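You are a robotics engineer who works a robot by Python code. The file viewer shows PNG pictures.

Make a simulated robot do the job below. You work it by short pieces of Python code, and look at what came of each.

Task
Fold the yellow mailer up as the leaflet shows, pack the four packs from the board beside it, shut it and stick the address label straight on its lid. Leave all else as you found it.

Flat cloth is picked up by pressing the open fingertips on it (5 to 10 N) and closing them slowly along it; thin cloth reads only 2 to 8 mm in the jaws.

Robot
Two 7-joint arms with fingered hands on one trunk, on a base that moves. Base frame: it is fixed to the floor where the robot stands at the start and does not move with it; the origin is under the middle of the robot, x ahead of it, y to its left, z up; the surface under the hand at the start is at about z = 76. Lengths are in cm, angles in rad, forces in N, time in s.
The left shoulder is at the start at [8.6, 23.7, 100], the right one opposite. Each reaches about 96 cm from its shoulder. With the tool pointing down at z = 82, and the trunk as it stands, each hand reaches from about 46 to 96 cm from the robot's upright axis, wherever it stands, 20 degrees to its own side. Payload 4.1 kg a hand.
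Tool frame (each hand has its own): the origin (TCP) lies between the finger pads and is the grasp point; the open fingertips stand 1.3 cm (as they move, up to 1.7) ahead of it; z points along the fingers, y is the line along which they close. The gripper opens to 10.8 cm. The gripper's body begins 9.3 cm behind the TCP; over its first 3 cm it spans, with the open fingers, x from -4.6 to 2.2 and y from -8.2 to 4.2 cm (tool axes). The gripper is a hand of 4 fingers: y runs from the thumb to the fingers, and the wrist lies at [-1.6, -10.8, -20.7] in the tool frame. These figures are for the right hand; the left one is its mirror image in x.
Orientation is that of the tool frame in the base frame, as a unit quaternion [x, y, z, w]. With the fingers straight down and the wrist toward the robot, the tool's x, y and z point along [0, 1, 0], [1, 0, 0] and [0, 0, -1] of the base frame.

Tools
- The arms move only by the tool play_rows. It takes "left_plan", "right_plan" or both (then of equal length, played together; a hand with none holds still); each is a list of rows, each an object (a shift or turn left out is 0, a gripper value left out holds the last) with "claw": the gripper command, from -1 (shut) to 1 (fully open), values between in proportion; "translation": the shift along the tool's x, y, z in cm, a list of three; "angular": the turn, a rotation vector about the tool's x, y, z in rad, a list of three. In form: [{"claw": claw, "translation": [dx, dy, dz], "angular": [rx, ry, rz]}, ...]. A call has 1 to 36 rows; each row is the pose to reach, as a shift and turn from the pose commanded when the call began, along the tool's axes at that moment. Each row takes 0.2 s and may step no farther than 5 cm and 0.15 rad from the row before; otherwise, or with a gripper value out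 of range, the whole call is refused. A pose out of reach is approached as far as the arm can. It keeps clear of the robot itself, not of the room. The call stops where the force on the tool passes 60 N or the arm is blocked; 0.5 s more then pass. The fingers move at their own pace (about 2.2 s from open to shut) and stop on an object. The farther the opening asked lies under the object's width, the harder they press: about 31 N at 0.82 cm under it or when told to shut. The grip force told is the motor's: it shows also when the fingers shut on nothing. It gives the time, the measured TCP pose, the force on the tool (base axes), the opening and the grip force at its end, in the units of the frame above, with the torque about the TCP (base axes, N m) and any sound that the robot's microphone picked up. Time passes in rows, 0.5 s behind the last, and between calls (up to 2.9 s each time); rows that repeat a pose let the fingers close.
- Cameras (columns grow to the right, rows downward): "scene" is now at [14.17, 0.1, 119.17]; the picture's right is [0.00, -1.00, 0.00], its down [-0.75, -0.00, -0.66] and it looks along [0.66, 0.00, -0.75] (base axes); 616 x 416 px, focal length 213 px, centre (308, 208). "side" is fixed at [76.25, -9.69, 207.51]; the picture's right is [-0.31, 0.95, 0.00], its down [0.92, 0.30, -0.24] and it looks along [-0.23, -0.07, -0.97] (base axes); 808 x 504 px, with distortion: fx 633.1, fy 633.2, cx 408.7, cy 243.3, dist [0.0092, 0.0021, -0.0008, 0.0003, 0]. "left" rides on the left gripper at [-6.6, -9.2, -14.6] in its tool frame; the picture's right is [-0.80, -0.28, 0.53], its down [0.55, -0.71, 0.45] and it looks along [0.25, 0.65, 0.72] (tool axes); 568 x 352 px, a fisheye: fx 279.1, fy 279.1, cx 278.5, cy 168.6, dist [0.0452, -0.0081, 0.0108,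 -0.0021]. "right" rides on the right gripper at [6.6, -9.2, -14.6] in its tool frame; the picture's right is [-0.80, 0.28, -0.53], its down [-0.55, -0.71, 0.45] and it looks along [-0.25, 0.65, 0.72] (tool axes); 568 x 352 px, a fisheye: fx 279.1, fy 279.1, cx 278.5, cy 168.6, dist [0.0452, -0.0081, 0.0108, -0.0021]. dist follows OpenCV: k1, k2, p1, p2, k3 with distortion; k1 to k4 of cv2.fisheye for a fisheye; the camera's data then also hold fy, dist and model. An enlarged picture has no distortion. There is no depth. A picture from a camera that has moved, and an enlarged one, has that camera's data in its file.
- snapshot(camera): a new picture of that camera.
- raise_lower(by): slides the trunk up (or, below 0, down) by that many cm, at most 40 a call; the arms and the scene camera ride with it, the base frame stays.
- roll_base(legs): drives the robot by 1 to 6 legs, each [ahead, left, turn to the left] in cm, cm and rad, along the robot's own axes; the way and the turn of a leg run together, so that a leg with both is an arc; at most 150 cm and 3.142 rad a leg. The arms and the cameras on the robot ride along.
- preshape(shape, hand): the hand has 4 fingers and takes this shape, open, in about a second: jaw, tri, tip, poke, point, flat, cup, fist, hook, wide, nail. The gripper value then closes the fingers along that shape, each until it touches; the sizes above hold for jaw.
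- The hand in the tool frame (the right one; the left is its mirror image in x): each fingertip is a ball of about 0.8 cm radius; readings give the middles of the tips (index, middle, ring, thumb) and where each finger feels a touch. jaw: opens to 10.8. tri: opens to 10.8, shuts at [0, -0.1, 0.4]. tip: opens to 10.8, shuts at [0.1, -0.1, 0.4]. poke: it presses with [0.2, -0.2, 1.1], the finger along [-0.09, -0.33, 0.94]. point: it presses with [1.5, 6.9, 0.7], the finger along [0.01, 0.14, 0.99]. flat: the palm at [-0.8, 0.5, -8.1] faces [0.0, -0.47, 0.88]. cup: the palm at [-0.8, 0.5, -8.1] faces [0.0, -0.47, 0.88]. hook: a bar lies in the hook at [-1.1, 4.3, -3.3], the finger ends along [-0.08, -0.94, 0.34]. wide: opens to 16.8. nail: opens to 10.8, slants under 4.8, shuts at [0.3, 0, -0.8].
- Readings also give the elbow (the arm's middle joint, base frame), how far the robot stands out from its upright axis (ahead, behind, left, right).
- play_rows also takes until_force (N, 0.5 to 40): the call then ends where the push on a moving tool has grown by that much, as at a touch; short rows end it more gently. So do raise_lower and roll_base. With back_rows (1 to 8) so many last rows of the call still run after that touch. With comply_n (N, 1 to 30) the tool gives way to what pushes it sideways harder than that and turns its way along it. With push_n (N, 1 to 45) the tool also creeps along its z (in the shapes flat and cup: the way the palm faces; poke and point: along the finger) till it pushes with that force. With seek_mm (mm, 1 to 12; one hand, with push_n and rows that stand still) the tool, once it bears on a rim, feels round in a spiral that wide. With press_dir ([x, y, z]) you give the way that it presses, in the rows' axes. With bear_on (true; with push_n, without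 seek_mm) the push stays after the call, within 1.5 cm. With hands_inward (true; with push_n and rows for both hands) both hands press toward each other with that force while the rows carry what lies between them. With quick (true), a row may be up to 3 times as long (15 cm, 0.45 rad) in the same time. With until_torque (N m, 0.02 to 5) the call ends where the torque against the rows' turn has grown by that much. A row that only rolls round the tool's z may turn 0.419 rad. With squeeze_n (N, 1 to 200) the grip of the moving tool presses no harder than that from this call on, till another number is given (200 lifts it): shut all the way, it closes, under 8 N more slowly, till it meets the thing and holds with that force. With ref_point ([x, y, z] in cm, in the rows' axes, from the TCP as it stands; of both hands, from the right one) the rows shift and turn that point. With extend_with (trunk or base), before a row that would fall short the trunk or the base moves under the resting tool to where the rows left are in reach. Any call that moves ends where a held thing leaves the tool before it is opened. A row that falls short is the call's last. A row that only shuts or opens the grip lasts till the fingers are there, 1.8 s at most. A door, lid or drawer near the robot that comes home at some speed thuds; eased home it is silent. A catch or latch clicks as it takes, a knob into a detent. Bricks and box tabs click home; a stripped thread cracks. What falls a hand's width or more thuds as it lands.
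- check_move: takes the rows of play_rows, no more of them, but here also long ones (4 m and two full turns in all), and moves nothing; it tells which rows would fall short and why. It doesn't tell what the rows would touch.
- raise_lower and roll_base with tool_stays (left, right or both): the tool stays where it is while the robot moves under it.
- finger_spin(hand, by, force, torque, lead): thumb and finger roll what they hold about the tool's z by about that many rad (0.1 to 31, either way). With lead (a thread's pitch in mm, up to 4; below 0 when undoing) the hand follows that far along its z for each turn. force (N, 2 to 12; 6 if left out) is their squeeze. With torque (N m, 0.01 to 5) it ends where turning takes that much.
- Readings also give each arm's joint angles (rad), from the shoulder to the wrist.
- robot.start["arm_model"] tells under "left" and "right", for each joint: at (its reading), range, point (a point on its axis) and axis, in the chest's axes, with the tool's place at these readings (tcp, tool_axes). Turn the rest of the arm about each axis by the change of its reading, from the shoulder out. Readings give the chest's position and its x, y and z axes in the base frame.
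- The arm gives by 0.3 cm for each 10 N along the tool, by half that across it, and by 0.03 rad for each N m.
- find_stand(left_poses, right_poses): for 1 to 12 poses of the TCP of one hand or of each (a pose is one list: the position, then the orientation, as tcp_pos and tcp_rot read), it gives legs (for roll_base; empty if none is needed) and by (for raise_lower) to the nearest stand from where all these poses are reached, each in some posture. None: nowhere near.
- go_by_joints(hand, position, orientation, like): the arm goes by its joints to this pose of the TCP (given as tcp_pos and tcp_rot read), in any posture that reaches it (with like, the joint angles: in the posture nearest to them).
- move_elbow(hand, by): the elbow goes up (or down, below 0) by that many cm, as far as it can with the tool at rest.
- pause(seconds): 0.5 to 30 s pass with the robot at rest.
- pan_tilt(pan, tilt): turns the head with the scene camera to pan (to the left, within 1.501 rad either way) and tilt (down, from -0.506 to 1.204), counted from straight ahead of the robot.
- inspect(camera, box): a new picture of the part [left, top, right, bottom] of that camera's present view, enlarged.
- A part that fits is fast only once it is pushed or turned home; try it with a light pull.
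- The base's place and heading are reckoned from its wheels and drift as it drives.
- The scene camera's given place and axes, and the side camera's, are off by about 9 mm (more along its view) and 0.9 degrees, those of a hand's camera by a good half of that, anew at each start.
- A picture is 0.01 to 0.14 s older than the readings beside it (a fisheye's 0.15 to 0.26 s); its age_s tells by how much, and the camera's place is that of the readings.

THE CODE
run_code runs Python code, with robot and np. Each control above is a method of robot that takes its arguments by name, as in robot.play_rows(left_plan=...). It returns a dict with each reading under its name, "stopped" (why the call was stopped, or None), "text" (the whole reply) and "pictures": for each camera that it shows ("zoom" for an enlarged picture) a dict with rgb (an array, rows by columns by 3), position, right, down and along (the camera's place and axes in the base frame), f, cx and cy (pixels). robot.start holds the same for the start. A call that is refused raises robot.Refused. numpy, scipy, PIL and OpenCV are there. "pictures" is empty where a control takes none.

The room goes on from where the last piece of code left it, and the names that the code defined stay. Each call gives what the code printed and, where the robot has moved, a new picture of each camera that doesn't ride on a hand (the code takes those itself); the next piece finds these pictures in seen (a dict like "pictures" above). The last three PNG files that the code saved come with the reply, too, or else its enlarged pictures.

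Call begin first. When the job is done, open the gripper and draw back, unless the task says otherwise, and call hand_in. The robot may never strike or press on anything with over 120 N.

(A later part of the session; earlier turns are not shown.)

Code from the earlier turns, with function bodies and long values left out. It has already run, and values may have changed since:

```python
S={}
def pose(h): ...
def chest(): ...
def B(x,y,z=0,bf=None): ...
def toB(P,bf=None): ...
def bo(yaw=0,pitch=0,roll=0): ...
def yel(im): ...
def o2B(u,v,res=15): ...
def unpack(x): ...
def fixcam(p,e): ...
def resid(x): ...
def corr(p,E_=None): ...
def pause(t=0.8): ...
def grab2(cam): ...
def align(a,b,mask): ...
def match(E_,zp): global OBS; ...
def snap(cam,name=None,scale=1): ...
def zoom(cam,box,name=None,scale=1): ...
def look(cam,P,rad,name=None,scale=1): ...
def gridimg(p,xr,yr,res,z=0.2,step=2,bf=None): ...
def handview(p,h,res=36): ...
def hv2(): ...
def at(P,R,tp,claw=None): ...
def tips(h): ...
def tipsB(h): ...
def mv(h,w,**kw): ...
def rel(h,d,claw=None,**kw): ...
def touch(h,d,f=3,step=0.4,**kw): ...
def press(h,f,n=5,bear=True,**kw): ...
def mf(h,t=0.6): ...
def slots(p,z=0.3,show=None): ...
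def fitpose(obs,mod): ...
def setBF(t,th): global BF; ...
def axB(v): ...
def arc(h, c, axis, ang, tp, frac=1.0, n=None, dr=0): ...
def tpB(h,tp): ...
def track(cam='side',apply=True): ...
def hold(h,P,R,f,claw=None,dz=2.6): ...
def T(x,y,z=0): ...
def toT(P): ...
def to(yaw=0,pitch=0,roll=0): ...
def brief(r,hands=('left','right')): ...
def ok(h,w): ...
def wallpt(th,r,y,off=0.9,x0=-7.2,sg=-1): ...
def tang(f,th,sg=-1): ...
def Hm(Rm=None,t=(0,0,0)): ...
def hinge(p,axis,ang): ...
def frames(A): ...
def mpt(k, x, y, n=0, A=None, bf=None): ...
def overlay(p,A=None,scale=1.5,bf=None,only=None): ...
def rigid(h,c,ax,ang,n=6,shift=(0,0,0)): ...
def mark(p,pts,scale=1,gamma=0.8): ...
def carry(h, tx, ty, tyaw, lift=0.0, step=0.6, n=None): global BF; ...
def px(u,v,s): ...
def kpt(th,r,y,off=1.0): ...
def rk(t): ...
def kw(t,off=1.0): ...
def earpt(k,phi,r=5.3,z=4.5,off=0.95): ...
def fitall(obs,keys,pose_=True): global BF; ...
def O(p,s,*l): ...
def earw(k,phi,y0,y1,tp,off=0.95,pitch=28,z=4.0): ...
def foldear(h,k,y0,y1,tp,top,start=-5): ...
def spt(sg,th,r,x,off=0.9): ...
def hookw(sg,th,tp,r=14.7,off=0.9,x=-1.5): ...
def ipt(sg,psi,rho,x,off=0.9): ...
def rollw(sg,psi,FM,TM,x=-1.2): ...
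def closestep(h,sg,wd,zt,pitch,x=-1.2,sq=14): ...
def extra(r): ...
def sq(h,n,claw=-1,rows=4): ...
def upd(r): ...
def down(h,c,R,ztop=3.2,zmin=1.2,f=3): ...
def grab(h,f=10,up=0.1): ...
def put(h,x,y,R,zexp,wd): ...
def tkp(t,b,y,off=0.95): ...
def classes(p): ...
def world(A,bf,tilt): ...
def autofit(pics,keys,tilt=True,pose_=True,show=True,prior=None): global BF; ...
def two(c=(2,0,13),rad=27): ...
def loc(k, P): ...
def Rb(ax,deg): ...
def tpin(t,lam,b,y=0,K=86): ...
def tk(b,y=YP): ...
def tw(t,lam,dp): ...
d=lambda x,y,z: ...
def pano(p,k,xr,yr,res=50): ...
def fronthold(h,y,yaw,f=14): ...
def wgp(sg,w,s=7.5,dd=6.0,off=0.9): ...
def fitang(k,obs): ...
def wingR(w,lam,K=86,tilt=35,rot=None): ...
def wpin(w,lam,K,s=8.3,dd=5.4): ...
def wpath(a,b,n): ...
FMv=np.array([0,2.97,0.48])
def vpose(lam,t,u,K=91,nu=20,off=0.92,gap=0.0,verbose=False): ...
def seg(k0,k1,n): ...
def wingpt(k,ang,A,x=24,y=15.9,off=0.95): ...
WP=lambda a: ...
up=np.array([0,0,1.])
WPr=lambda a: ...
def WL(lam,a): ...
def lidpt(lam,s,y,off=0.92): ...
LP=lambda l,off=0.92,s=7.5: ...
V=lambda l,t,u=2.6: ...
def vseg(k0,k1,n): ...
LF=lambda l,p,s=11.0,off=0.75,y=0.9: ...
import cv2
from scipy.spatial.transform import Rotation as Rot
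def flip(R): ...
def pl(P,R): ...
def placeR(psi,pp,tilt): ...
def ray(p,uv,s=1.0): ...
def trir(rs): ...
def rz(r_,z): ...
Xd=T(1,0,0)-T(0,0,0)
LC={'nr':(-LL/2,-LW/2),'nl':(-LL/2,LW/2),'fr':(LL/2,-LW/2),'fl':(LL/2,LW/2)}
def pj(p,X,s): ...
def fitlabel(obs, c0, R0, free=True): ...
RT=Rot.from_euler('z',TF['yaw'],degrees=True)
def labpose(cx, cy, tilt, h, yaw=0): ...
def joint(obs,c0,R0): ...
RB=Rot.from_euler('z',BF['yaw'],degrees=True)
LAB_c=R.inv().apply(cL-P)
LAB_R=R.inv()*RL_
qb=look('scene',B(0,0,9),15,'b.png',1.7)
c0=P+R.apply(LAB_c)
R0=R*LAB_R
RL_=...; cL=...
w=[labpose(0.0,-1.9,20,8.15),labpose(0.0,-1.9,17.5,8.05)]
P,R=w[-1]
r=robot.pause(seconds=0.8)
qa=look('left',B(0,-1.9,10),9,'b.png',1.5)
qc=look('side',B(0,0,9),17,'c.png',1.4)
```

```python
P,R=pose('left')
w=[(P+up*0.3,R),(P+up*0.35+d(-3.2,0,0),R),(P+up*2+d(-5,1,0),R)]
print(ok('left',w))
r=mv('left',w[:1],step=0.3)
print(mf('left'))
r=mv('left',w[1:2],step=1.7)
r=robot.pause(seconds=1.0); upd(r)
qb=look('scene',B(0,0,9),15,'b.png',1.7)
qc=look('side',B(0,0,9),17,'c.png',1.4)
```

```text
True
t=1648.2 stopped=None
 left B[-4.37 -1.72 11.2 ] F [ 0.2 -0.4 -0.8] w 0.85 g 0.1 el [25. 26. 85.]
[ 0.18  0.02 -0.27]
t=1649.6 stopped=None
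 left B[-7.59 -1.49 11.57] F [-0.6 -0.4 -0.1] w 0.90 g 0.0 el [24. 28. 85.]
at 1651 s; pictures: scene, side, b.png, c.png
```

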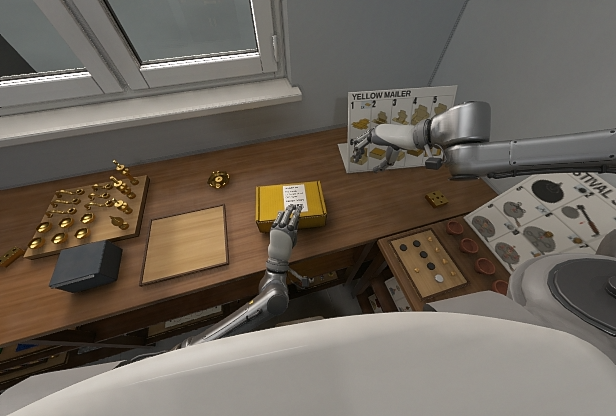

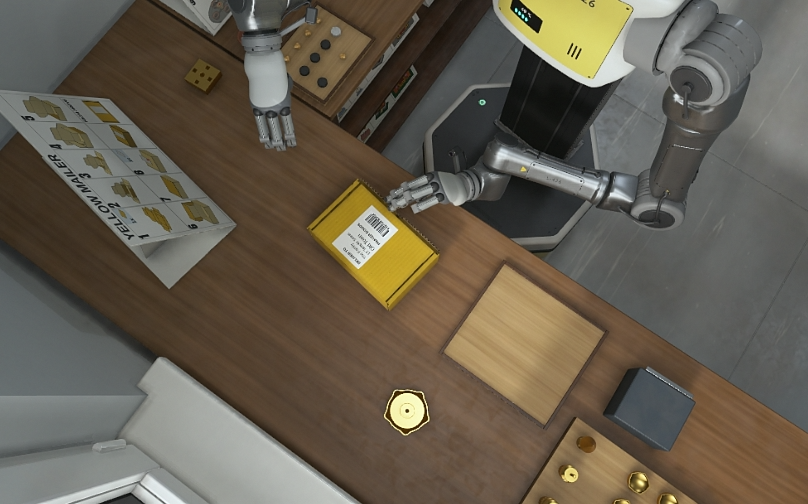

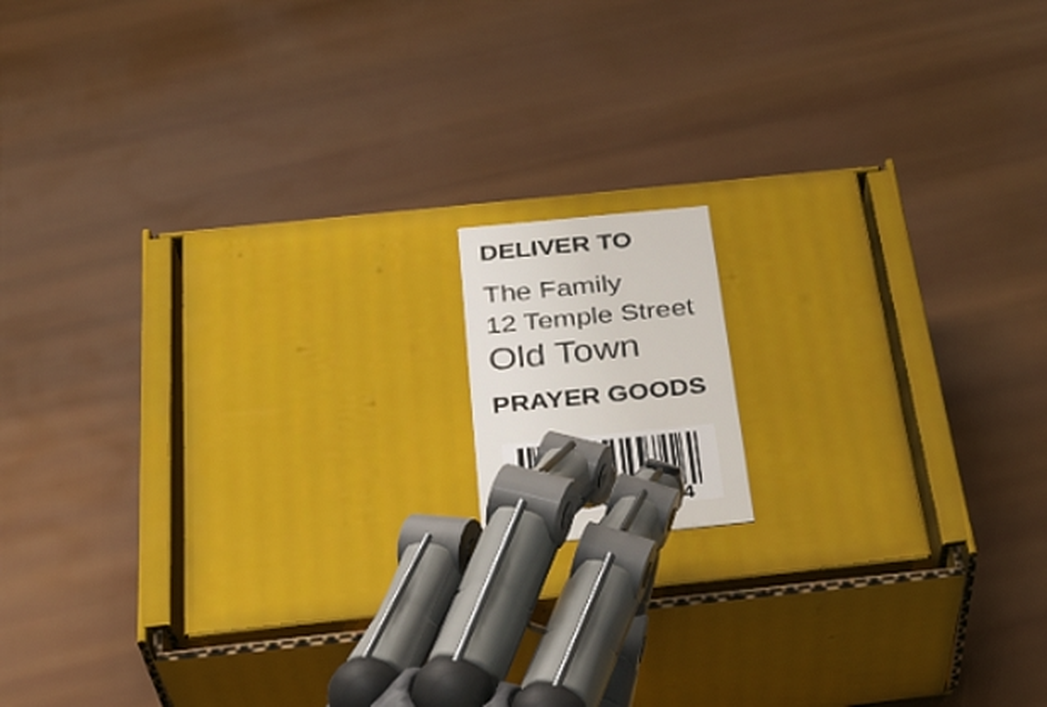

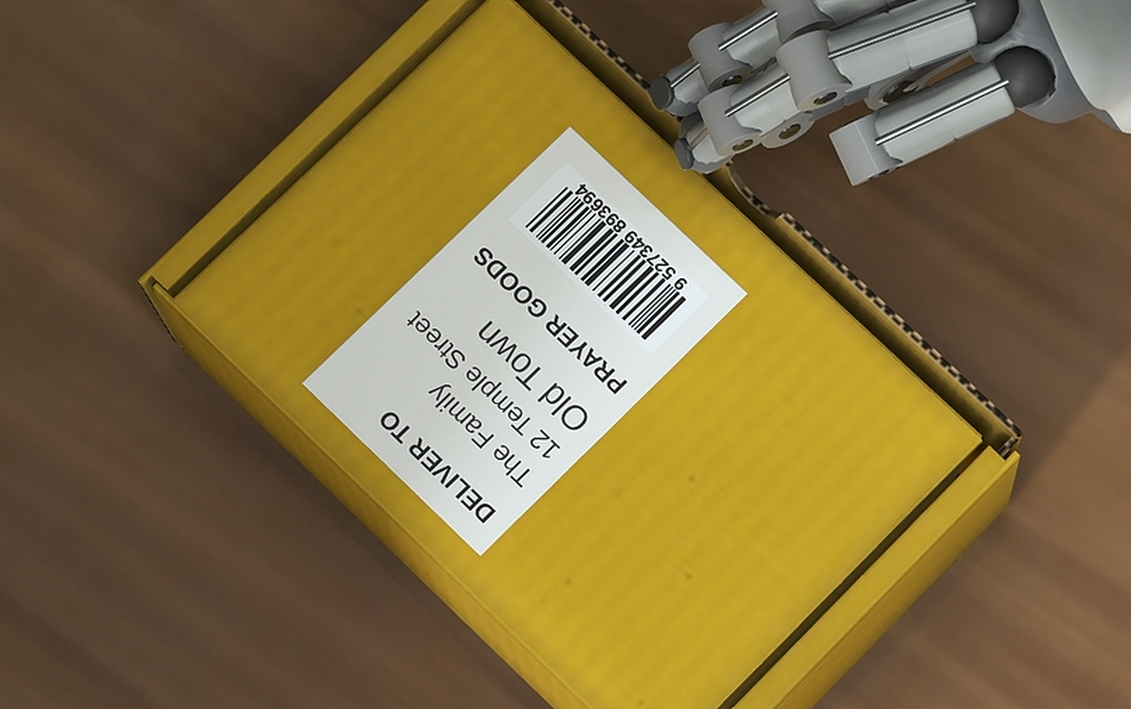

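```python
src=np.float32([[183,236],[856,172],[930,556],[186,635]]); dst=np.float32([[7.0,10.35],[7.0,-10.35],[-7.05,-10.35],[-7.05,10.35]])
H=cv2.getPerspectiveTransform(src,dst)
q=cv2.perspectiveTransform(np.float32([[[458,229],[707,206],[753,521]]]),H)[0]; print(q.round(2),'centre',((q[0]+q[2])/2).round(2),'yaw',np.degrees(np.arctan2(q[1,1]-q[2,1],q[1,0]-q[2,0])).round(2))
P,R=pose('left')
wl=[(P+up*4+d(-1,1,0),R),(T(-10,24,21),to(-45,55)),(T(-8,42,24),to(-45,40))]
print(ok('left',wl)); r=mv('left',wl,step=2.5)
RP=bo(60,12)
wr=[(B(0,-12,22),bo(55,12)),(B(0,-1.9,13),RP)]
print(ok('right',wr+[(B(0,-1.9,9),RP),(B(4,-4.5,9),RP),(B(-4,-4.5,9),RP),(B(-4,0.7,9),RP),(B(4,0.7,9),RP)]))
```

```text
[[ 6.25  2.03]
 [ 6.22 -5.61]
 [-5.29 -5.57]] centre [ 0.48 -1.77] yaw -0.19
left hand would fall short: row 2 (row 2: the arm would meet the robot's body; short by 2.1 cm and 0.332 rad; another posture of the arm reaches the last pose; with extend_with the robot looks for a place from which the rows are in reach)
False
  >> ['the left wrist leant on something, up to 23 N', 'stops so far: 1', 'stopped in row 8 (left hand): the arm was blocked (hand on something outside); the commanded pose is now the measured one']
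t=1652.5 stopped=stopped in row 8 (left hand): the arm was blocked (hand on something outside); the commanded pose is now the m
 left B[-9.07  2.17 16.53] F [-0.7 -0.2  0.8] w 0.91 g 0.1 el [32. 31. 90.]
  | the left wrist leant on something, up to 23 N
  | stops so far: 1
right hand would fall short: row 2, 3, 4, 5, 6, 7 (row 2: joint 5, 6 at its end (1 is at the shoulder); short by 3.0 cm and 0.017 rad; the last pose is in reach with the trunk moved by -20.0 cm; with extend_with the robot looks for a place from which the rows are in reach)
False
at 1652 s; pictures: scene, side
```

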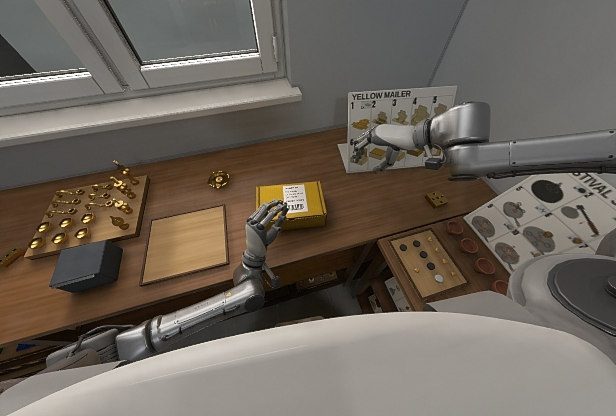

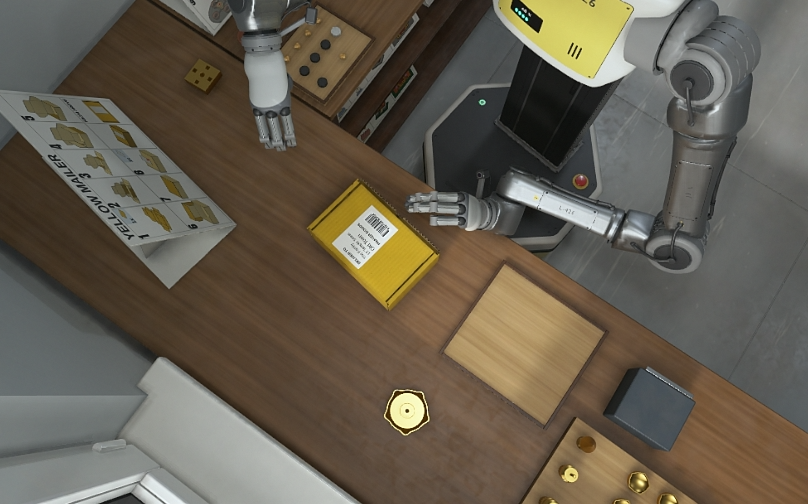

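```python
r=robot.pause(seconds=0.8); upd(r); print(r['text'])
P,R=pose('left')
print('tcp',toT(P),'wrist',toT(P+R.apply([1.6,-10.8,-20.7])),'cam',toT(P+R.apply([-6.6,-9.2,-14.6])),'heel',toT(P+R.apply([1,-8.2,-12])),'z axis',RT.inv().apply(R.apply([0,0,1])).round(2),'y axis',RT.inv().apply(R.apply([0,1,0])).round(2))
print(ok('left',[(P+up*5,R)]),ok('left',[(P+up*10,R)]))
look('side',T(-22,22,4),18,'a.png',1.3); look('scene',T(-22,22,4),18,'b.png',1.5)
```

```text
>> ['stops so far: 1']
clock: 1653.3
left_tcp_pos: [42.81, -19.07, 92.66]
left_tcp_rot: [0.631, 0.199, 0.041, 0.749]
left_force: [0.0, 0.8, 0.9]
left_mean force: [0.27, 0.21, -0.13]
left_wrist_torque: [0.0, -0.03, 0.02]
left_width: 0.91
left_grip_force: 0.2
left_shape: tri
left_fingertips: [[-0.85, 1.39, 0.49], [0.88, 1.26, 0.52], [2.75, -0.71, -5.95], [-0.02, -1.44, 0.29]]
left_joint angles: [0.232, 0.569, -1.237, 1.932, 0.958, 1.066, -0.471]
left_elbow: [32.45, 31.15, 89.58]
right_tcp_pos: [38.64, -44.41, 99.87]
right_tcp_rot: [0.548, 0.826, 0.109, 0.073]
right_force: [-0.7, -0.3, -0.3]
right_mean force: [-0.13, 0.0, -0.19]
right_wrist_torque: [0.03, 0.02, -0.02]
right_width: 4.44
right_grip_force: 0.0
right_shape: jaw
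right_fingertips: [[0.81, 3.0, 0.4], [-0.88, 2.98, 0.38], [-2.69, 3.01, 0.01], [-0.32, -2.91, 0.31]]
right_joint angles: [1.1, 1.637, -1.524, 2.37, 0.667, -0.267, 0.798]
right_elbow: [-5.54, -62.76, 128.75]
trunk travel left (down, up): [-72.7, 21.3]
robot x, y, heading: [-0.27, -0.3, -0.408]
stands out: [59.3, 28.9, 48.8, 68.2]
chest position: [0.28, -0.23, 122.01]
chest axes: [[0.9182, -0.3962, -0.0025], [0.3962, 0.9182, 0.001], [0.0019, -0.0019, 1.0]]
head pan, tilt: [-0.15, 0.977]
stops so far: 1
tcp [-11.22  11.27  16.66] wrist [-23.8  25.8   3.3] cam [-26.37  16.76   7.62] heel [-18.7   19.25   7.03] z axis [ 0.6  -0.79  0.12] y axis [0.12 0.25 0.96]
True True
at 1653 s; pictures: scene, side, a.png, b.png
```

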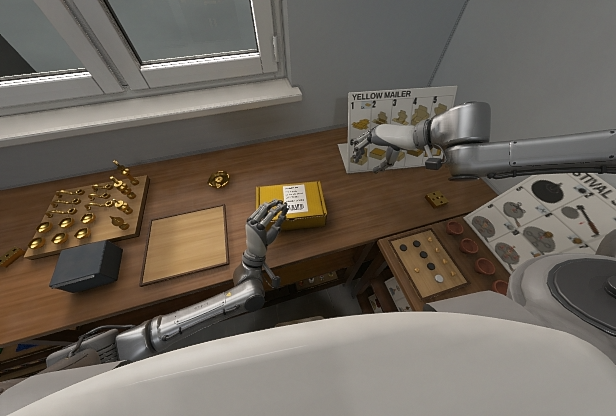

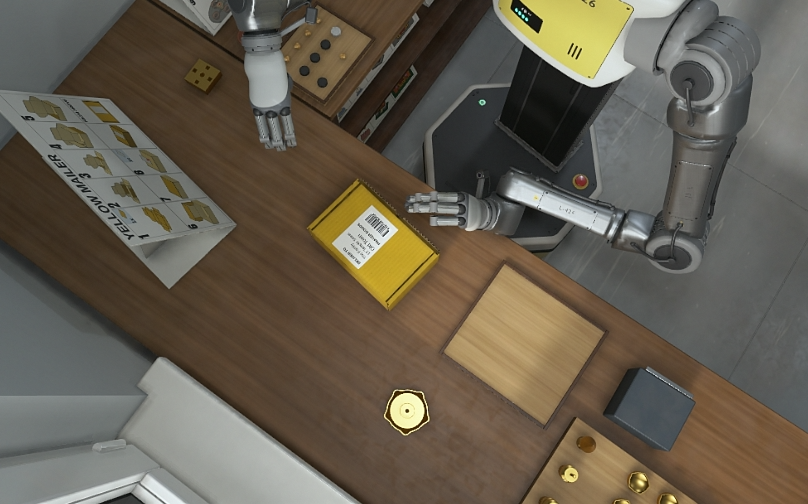

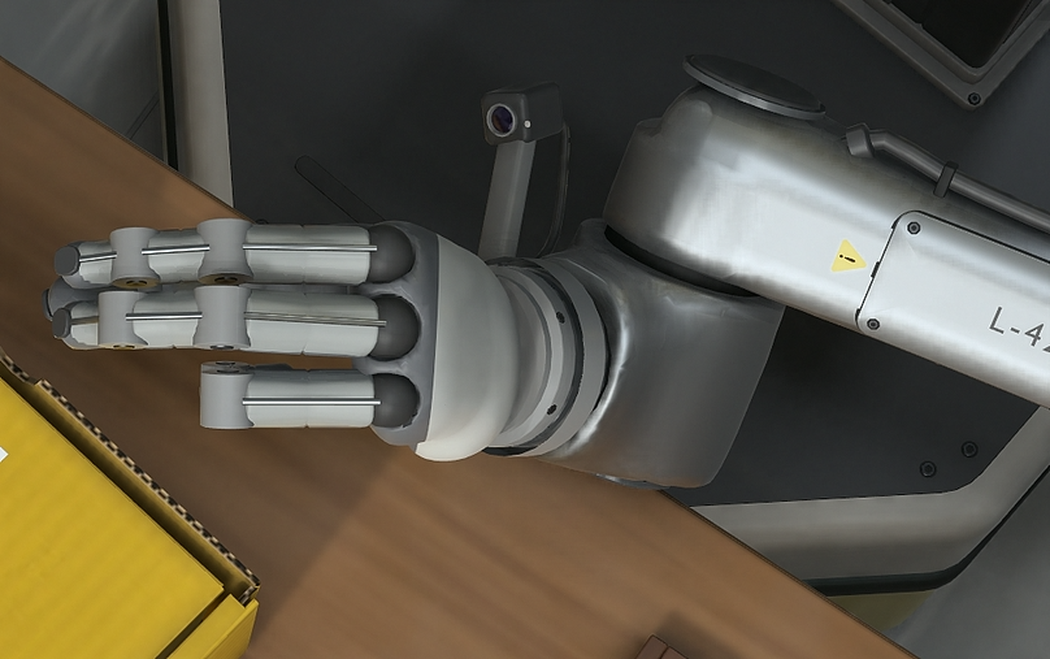

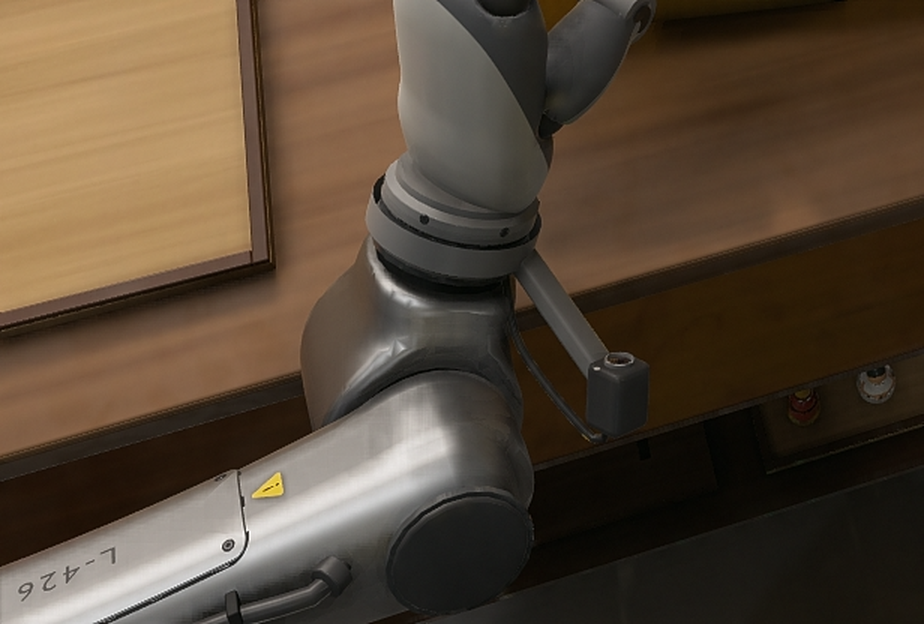

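```python
def safe(h,w,**kw):
    if ok(h,w): return mv(h,w,**kw)
    print('NOT RUN'); return None
P,R=pose('left')
r=safe('left',[(P+up*2-Xd*0.4,R),(P+up*10-Xd*0.4,R)],step=1.2)
P,R=pose('left')
print('wrist',toT(P+R.apply([1.6,-10.8,-20.7])),S['left_elbow'])
for w in [[(T(-6,30,27),to(-55,80)),(T(-6,42,27),to(-50,50))],[(T(-4,24,28),to(-55,70)),(T(-4,42,27),to(-50,45))],[(T(-8,36,28),to(-52,90)),(T(-6,46,27),to(-45,50))]]:
    print(ok('left',w))
```

```text
>> ['stops so far: 1']
t=1655.5 stopped=None
 left B[-9.4   2.28 26.57] F [-0.6  0.5 -0.5] w 0.91 g 0.2 el [32. 33. 90.]
  | stops so far: 1
wrist [-24.25  26.01  13.25] [32.43, 33.14, 90.3]
left hand would fall short: row 1 (row 1: the arm would meet the robot's body; short by 5.4 cm and 0.733 rad; another posture of the arm reaches the last pose; with extend_with the robot looks for a place from which the rows are in reach)
False
True
left hand would fall short: row 1, 2 (row 1: joint 6 at its end (1 is at the shoulder); short by 9.2 cm and 0.995 rad; another posture of the arm reaches the last pose; with extend_with the robot looks for a place from which the rows are in reach)
False
at 1655 s; pictures: scene, side
```

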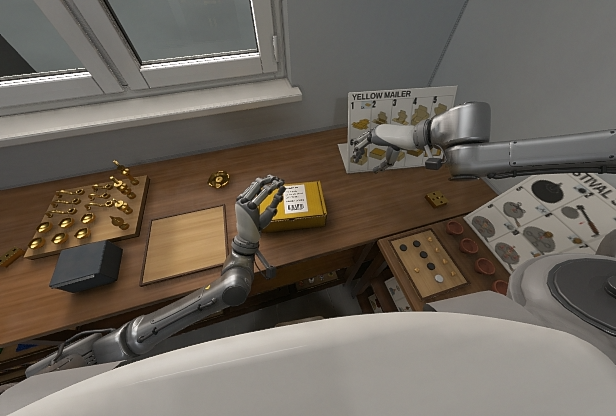

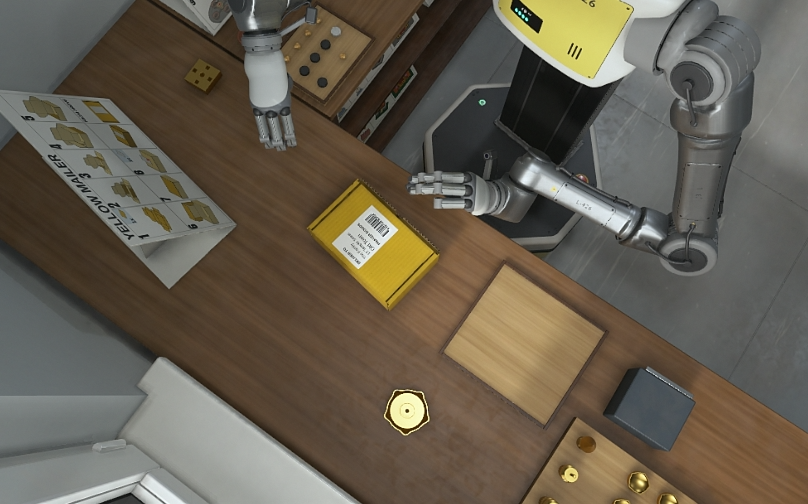

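```python
r=robot.raise_lower(by=9); upd(r); print(r['stopped'],r['chest position'],r['left_elbow'],r['right_elbow'])
P,R=pose('left'); print(toT(P), S['left_joint angles'])
cands=[[(T(-4,24,35),to(-55,70)),(T(-4,42,32),to(-50,45))],[(T(-4,22,35),to(-55,65)),(T(-4,38,30),to(-55,35))]]
for w in cands: print(ok('left',w))
```

```text
>> ['stops so far: 1']
None [0.3, -0.23, 131.04] [32.83, 33.35, 99.34] [-5.66, -63.0, 137.88]
[-11.81  11.4   35.5 ] [0.215, 0.618, -1.101, 2.251, 1.154, 0.836, -0.688]
left hand would fall short: row 1 (row 1: the arm would meet the robot's body; short by 3.4 cm and 0.576 rad; another posture of the arm reaches the last pose; with extend_with the robot looks for a place from which the rows are in reach)
False
True
at 1657 s; pictures: scene, side
```

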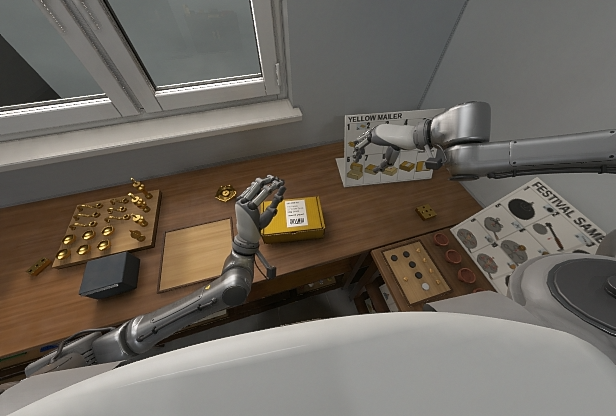

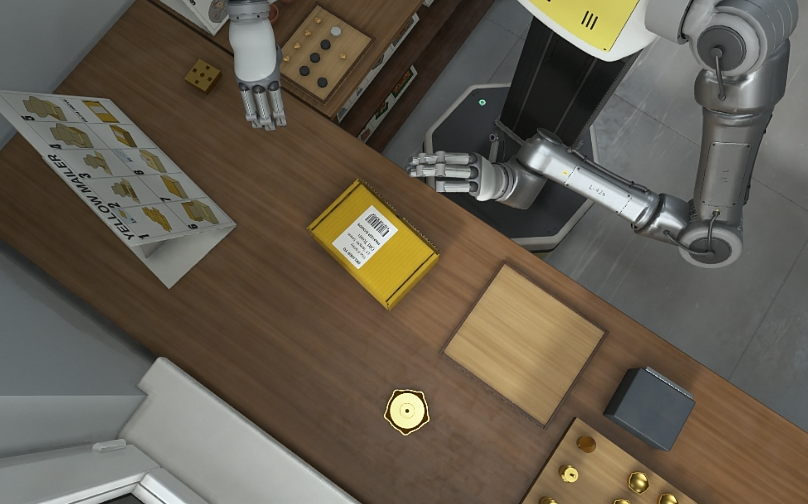

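```python
r=robot.move_elbow(hand='left',by=15); upd(r); print(r['stopped'],r['left_elbow'],r['left_joint angles'])
cands=[[(T(-2,14,35),to(-55,65)),(T(2,28,32),to(-55,45)),(T(0,40,28),to(-55,30))],[(T(-4,22,35),to(-55,65)),(T(-4,38,30),to(-55,35))],[(T(-4,24,35),to(-55,70)),(T(-4,42,32),to(-50,45))]]
oks=[ok('left',w) for w in cands]; print(oks)
if oks[0]:
    r=mv('left',cands[0],step=2.5,astep=0.1); print(r['left_joint angles'])
```

```text
>> ['stops so far: 1']
None [50.89, 24.84, 114.24] [0.913, 0.726, -1.845, 2.272, 1.452, 1.593, -0.883]
left hand would fall short: row 1, 2 (row 1: joint 6 at its end (1 is at the shoulder); short by 3.1 cm and 0.75 rad; another posture of the arm reaches the last pose; with extend_with the robot looks for a place from which the rows are in reach)
left hand would fall short: row 1 (row 1: the arm would meet the robot's body; short by 3.4 cm and 0.576 rad; another posture of the arm reaches the last pose; with extend_with the robot looks for a place from which the rows are in reach)
[False, True, False]
at 1659 s; pictures: scene, side
```

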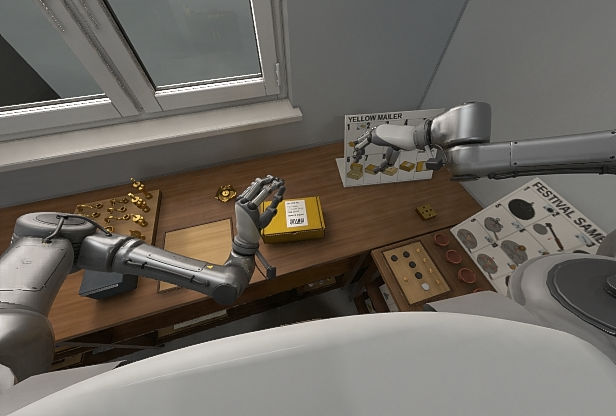

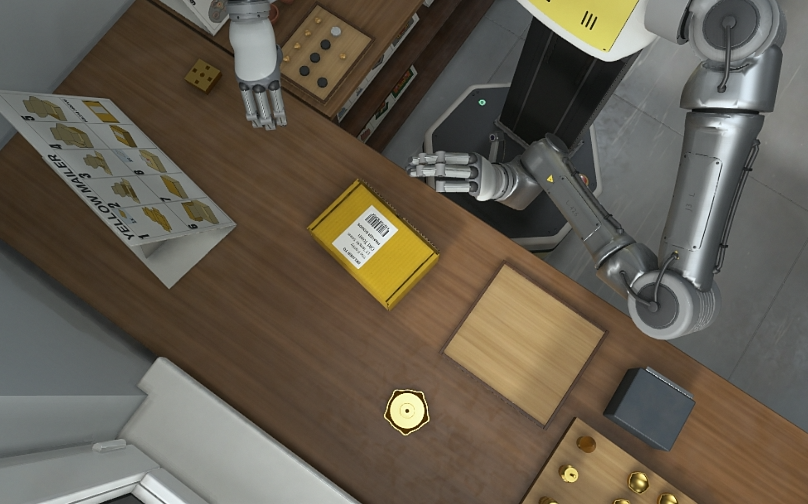

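```python
P,R=pose('right'); print(toB(P))
spots=[(0.4,-1.8),(4.4,-4.0),(4.4,0.4),(-3.6,0.4),(-3.6,-4.0)]
for yaw,pit in [(85,15),(85,30),(70,25),(50,20),(30,15),(10,15)]:
    RP=bo(yaw,pit)
    w=[(B(-4,-16,24),bo((yaw+50)/2,pit))]+[at(B(0.4,-1.8,14),RP,FMv)[:2]]+[at(B(x,y,8.6),RP,FMv)[:2] for x,y in spots]
    print(yaw,pit,ok('right',w))
```

```text
[ -1.88 -22.27  32.95]
right hand would fall short: row 1, 2, 3, 4, 5, 6, 7 (row 1: joint 6 at its end (1 is at the shoulder); short by 0.5 cm and 0.14 rad; the last pose is in reach with the trunk moved by -25.0 cm; with extend_with the robot looks for a place from which the rows are in reach)
85 15 False
right hand would fall short: row 1, 2, 3, 4, 5, 6, 7 (row 1: joint 6 at its end (1 is at the shoulder); short by 1.2 cm and 0.314 rad; the last pose is in reach with the trunk moved by -35.0 cm; with extend_with the robot looks for a place from which the rows are in reach)
85 30 False
right hand would fall short: row 1, 2, 3, 4, 5, 6, 7 (row 1: joint 5, 6 at its end (1 is at the shoulder); short by 1.0 cm and 0.244 rad; the last pose is in reach with the trunk moved by -25.0 cm; with extend_with the robot looks for a place from which the rows are in reach)
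70 25 False
right hand would fall short: row 1, 2, 3, 4, 5, 6, 7 (row 1: joint 5, 6 at its end (1 is at the shoulder); short by 0.3 cm and 0.07 rad; the last pose is in reach with the trunk moved by -20.0 cm; with extend_with the robot looks for a place from which the rows are in reach)
50 20 False
right hand would fall short: row 2, 3, 4, 5, 6, 7 (row 2: joint 6 at its end (1 is at the shoulder); short by 8.2 cm and 0.105 rad; the last pose is in reach with the trunk moved by -15.0 cm; with extend_with the robot looks for a place from which the rows are in reach)
30 15 False
right hand would fall short: row 2, 3, 4, 5, 6, 7 (row 2: joint 5, 6 at its end (1 is at the shoulder); short by 5.2 cm and 0.14 rad; the last pose is in reach with the trunk moved by -15.0 cm; with extend_with the robot looks for a place from which the rows are in reach)
10 15 False
at 1659 s; pictures: scene, side
```

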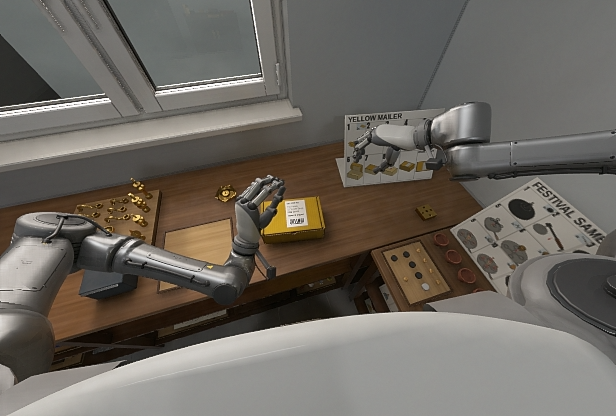

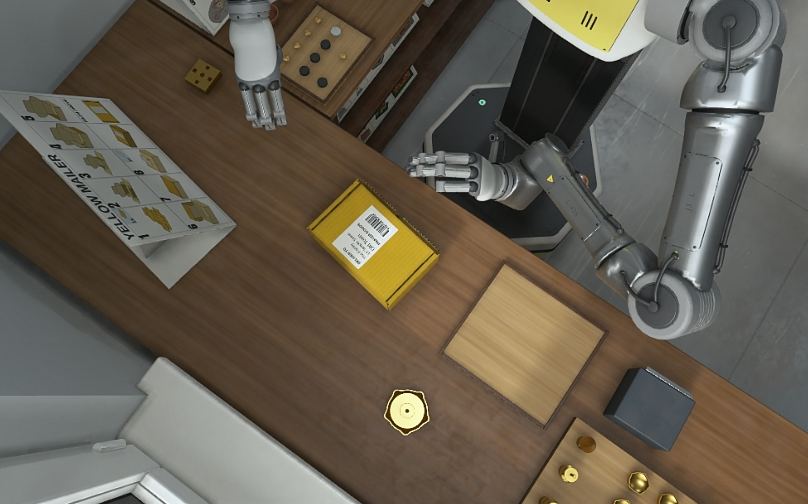

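```python
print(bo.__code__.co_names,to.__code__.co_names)
print(bo(0,0).as_matrix().round(2))
import types
used={}
for n,f in list(globals().items()):
    if isinstance(f,types.FunctionType):
        for nm in f.__code__.co_names:
            if nm in ('R0','RB','RT','H','A','V','q','c','w','P','R','PP','LC','LL','LW','up','back','c0','X','e','pp','ps','pA','pB','src','dst','dy','do','res','pics','p','r','th','fc','s0','v','pr','RA','RP','dd','o','xx','uv','k','a','x','f','n','name','yaw','psi','pit','lam','spots'): used.setdefault(nm,[]).append(n)
print(used)
```

```text
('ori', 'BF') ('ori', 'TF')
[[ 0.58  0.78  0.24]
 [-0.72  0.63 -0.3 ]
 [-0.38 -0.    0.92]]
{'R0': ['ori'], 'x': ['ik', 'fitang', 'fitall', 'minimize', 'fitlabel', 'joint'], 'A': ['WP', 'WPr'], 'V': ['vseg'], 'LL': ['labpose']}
at 1659 s; pictures: none, as the robot has not moved
```

```python
R0=Rot.from_matrix(np.array([[0,1,0],[1,0,0],[0,0,-1]]).T)
P,R=pose('right'); print('error vs to(40,15):',np.degrees((R.inv()*to(40,15)).magnitude()).round(2))
cands=[[(T(-8,26,33),to(-52,70)),(T(-6,42,28),to(-50,35))]]
print(ok('left',cands[0]))
for yaw,pit in [(85,15),(70,20),(50,15),(10,12)]:
    RP=bo(yaw,pit)
    w=[(B(-4,-16,26),bo((yaw+50)/2,pit))]+[at(B(0.4,-1.8,14),RP,FMv)[:2]]+[at(B(x,y,8.6),RP,FMv)[:2] for x,y in spots]
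    print(yaw,pit,ok('right',w))
```

```text
error vs to(40,15): 0.3
True
85 15 True
70 20 True
50 15 True
10 12 True
at 1659 s; pictures: scene, side
```

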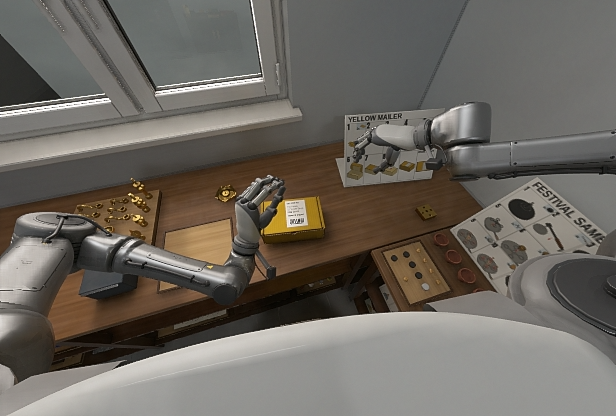

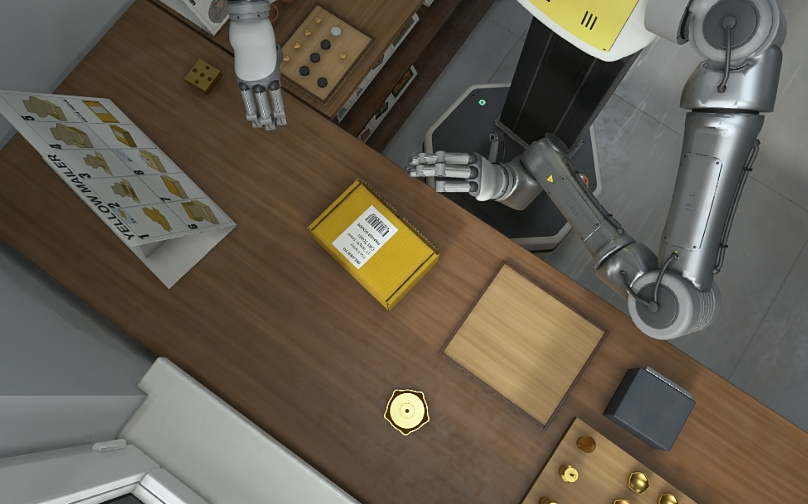

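```python
r=safe('left',cands[0],step=2.5,astep=0.1)
r=robot.preshape(shape='poke',hand='right'); upd(r); print(r['right_fingertips'])
PK=np.array([0.2,-0.2,1.1]); RP=bo(70,19)
w=[(B(-4,-16,26),bo(60,19)),at(B(0.4,-1.8,13),RP,PK)[:2],at(B(0.4,-1.8,9.2),RP,PK)[:2]]
if ok('right',w+[at(B(0.4,-1.8,7.5),RP,PK)[:2]]):
    r=mv('right',w,step=2.5)
    r=touch('right',-up*1.8,f=5,step=0.2)
    print(toB(pose('right')[0]+RP.apply(PK)))
    r=press('right',8,n=8,bear=False)
    r=robot.pause(seconds=1.5); upd(r); print(r['right_mean force'],r.get('right_touch'),toB(pose('right')[0]+RP.apply(PK)))
    look('scene',B(0,0,9),15,'b.png',1.5)
```

```text
>> ['stops so far: 1']
t=1662.5 stopped=None
 left B[-8.25 33.3  27.84] F [-0.1 -0.1  0.4] w 0.91 g 0.1 el [ 40.  49. 141.]
  | stops so far: 1
  >> ['stops so far: 1']
[[0.18, 0.63, 0.46], [-1.01, -0.43, -4.5], [-2.69, -0.69, -5.4], [0.69, 0.06, -4.2]]
  >> ['stops so far: 1']
t=1667.4 stopped=None
 right B[ 0.67 -1.86 10.28] F [-0.3  0.1 -0.5] w 0.00 g 0.1 el [ 12. -57. 116.]
  | stops so far: 1
  >> ['stops so far: 1', "stopped in row 9 (right hand): the force on the tool changed by as much as was asked; the commanded pose now lies on the row's line, as far along as the tool got"]
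t=1669.9 stopped=stopped in row 9 (right hand): the force on the tool changed by as much as was asked; the commanded pose now l
 right B[ 0.55 -1.85  8.87] F [0.6 0.4 0.5] w 0.00 g 0.1 el [ 13. -57. 115.] touch [[0.36, -0.03, 1.05], None, None, None]
  | stops so far: 1
[ 0.42 -1.63  7.76]
  >> ['stops so far: 1']
t=1672.0 stopped=None
 right B[ 0.51 -1.87  8.85] F [-1.5 -2.7  7.6] w 0.00 g 0.1 el [ 12. -57. 115.] touch [[0.49, 0.47, 1.2], None, None, None]
  | stops so far: 1
  >> ['stops so far: 1']
[-1.68, -1.85, 8.47] [[0.5, 0.4, 1.24], None, None, None] [ 0.39 -1.64  7.74]
at 1673 s; pictures: scene, side, b.png
```

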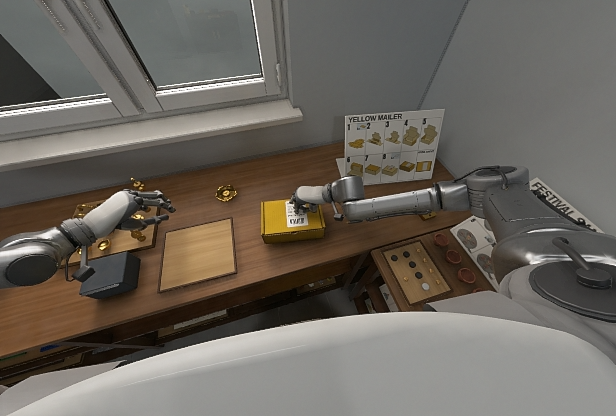

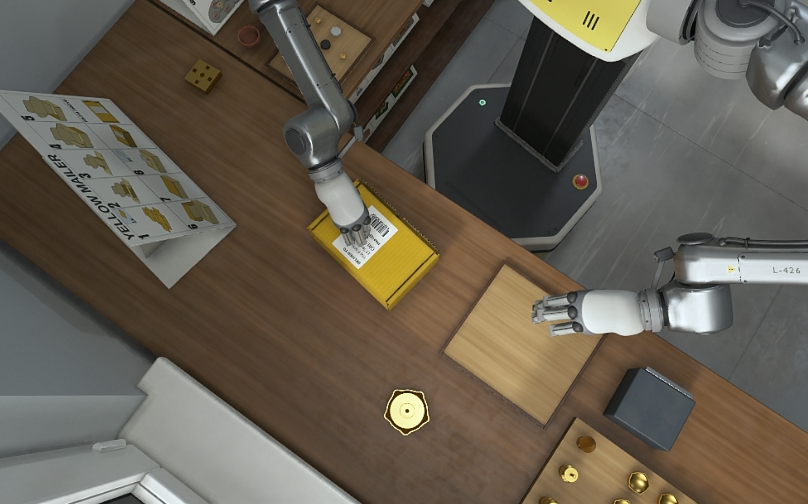

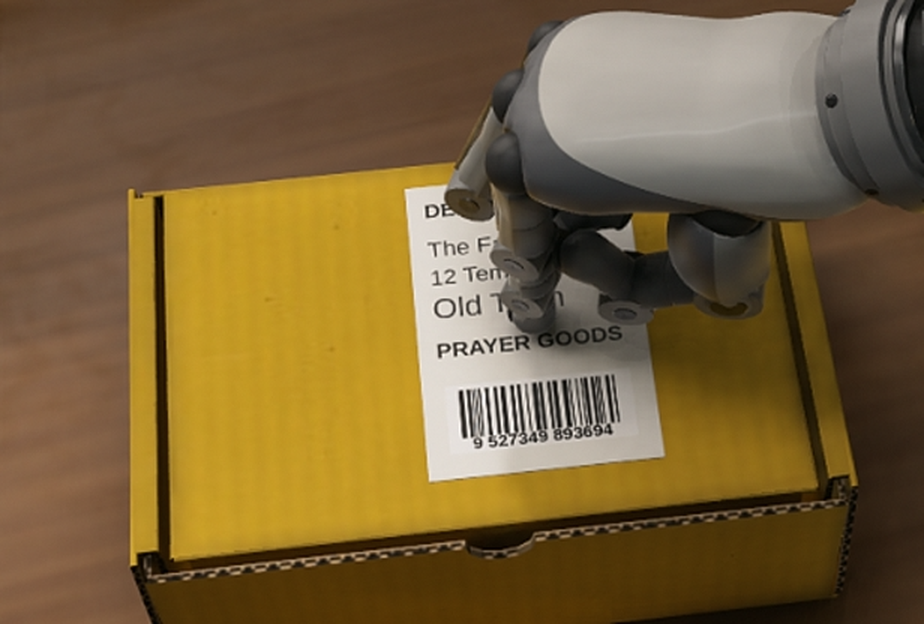

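```python
RP=bo(70,12)
for x,y in [(4.7,-4.2),(4.7,0.6),(-3.8,0.6),(-3.8,-4.2)]:
    P,R=pose('right')
    w=[(P+up*1.5,R),at(B(x,y,9.3),RP,PK)[:2],at(B(x,y,8.6),RP,PK)[:2]]
    if not ok('right',w+[at(B(x,y,7.3),RP,PK)[:2]]): break
    r=mv('right',w,step=1.5,quiet=True)
    r=touch('right',-up*1.3,f=4,step=0.2,quiet=True)
    r=press('right',6,n=6,bear=False)
    print((x,y),toB(pose('right')[0]+RP.apply(PK)).round(2),r['right_force'])
P,R=pose('right')
r=safe('right',[(P+up*3,R),(P+up*8+d(0,-2,0),R)],step=1.5)
pause(1.0)
qb=look('scene',B(0,0,9),15,'b.png',1.7)
look('right',B(0,-2,8),10,'a.png',1.5)
```

```text
>> ['stops so far: 1']
  >> ['stops so far: 1', "stopped in row 4 (right hand): the force on the tool changed by as much as was asked; the commanded pose now lies on the row's line, as far along as the tool got"]
t=1676.3 stopped=stopped in row 4 (right hand): the force on the tool changed by as much as was asked; the commanded pose now l
 right B[ 4.85 -4.28  9.26] F [-0.2 -0.5  0.5] w 0.00 g 0.0 el [ 18. -57. 122.]
  | stops so far: 1
  >> ['stops so far: 1']
t=1678.0 stopped=None
 right B[ 5.   -4.22  9.03] F [0.9 0.2 5.2] w 0.00 g 0.1 el [ 18. -57. 122.] touch [[0.47, 0.32, 1.07], None, None, None]
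  | stops so far: 1
(4.7, -4.2) [ 4.83 -4.12  7.91] [0.9, 0.2, 5.2]
  >> ['stops so far: 1']
  >> ['stops so far: 1', "stopped in row 5 (right hand): the force on the tool changed by as much as was asked; the commanded pose now lies on the row's line, as far along as the tool got"]
t=1681.1 stopped=stopped in row 5 (right hand): the force on the tool changed by as much as was asked; the commanded pose now l
 right B[4.85 0.49 9.24] F [ 0.9 -0.1  0.8] w 0.00 g 0.1 el [ 20. -55. 120.] touch [[0.48, 0.3, 1.21], None, None, None]
  | stops so far: 1
  >> ['stops so far: 1']
t=1682.5 stopped=None
 right B[4.74 0.48 9.17] F [-0.5  0.3  8. ] w 0.00 g 0.1 el [ 20. -55. 120.] touch [[0.52, 0.32, 1.21], None, None, None]
  | stops so far: 1
(4.7, 0.6) [4.57 0.58 8.05] [-0.5, 0.3, 8.0]
  >> ['stops so far: 1']
  >> ['stops so far: 1', "stopped in row 5 (right hand): the force on the tool changed by as much as was asked; the commanded pose now lies on the row's line, as far along as the tool got"]
t=1686.1 stopped=stopped in row 5 (right hand): the force on the tool changed by as much as was asked; the commanded pose now l
 right B[-3.57  0.53  8.86] F [ 1.  -0.4  0.5] w 0.00 g 0.0 el [ 14. -56. 115.] touch [[0.61, 0.35, 1.22], None, None, None]
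  | stops so far: 1
  >> ['stops so far: 1']
t=1687.7 stopped=None
 right B[-3.59  0.55  8.85] F [-1.2  1.1  6.4] w 0.00 g 0.2 el [ 14. -56. 115.] touch [[0.52, 0.3, 1.15], None, None, None]
  | stops so far: 1
(-3.8, 0.6) [-3.76  0.65  7.73] [-1.2, 1.1, 6.4]
  >> ['stops so far: 1']
  >> ['stops so far: 1', "stopped in row 6 (right hand): the force on the tool changed by as much as was asked; the commanded pose now lies on the row's line, as far along as the tool got"]
t=1691.1 stopped=stopped in row 6 (right hand): the force on the tool changed by as much as was asked; the commanded pose now l
 right B[-3.46 -4.38  8.79] F [0.5 0.4 2. ] w 0.00 g 0.0 el [ 11. -58. 117.] touch [[0.43, 0.47, 1.17], None, None, None]
  | stops so far: 1
  >> ['stops so far: 1']
t=1692.8 stopped=None
 right B[-3.7  -4.3   8.93] F [-0.5  1.8  5.6] w 0.00 g 0.0 el [ 11. -58. 117.] touch [[0.53, 0.41, 1.17], None, None, None]
  | stops so far: 1
(-3.8, -4.2) [-3.87 -4.2   7.81] [-0.5, 1.8, 5.6]
  >> ['stops so far: 1']
t=1694.5 stopped=None
 right B[-3.62 -6.55 16.62] F [-0.2  0.  -0.4] w 0.00 g 0.1 el [ 10. -61. 124.]
  | stops so far: 1
  >> ['stops so far: 1']
at 1696 s; pictures: scene, side, b.png, a.png
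```

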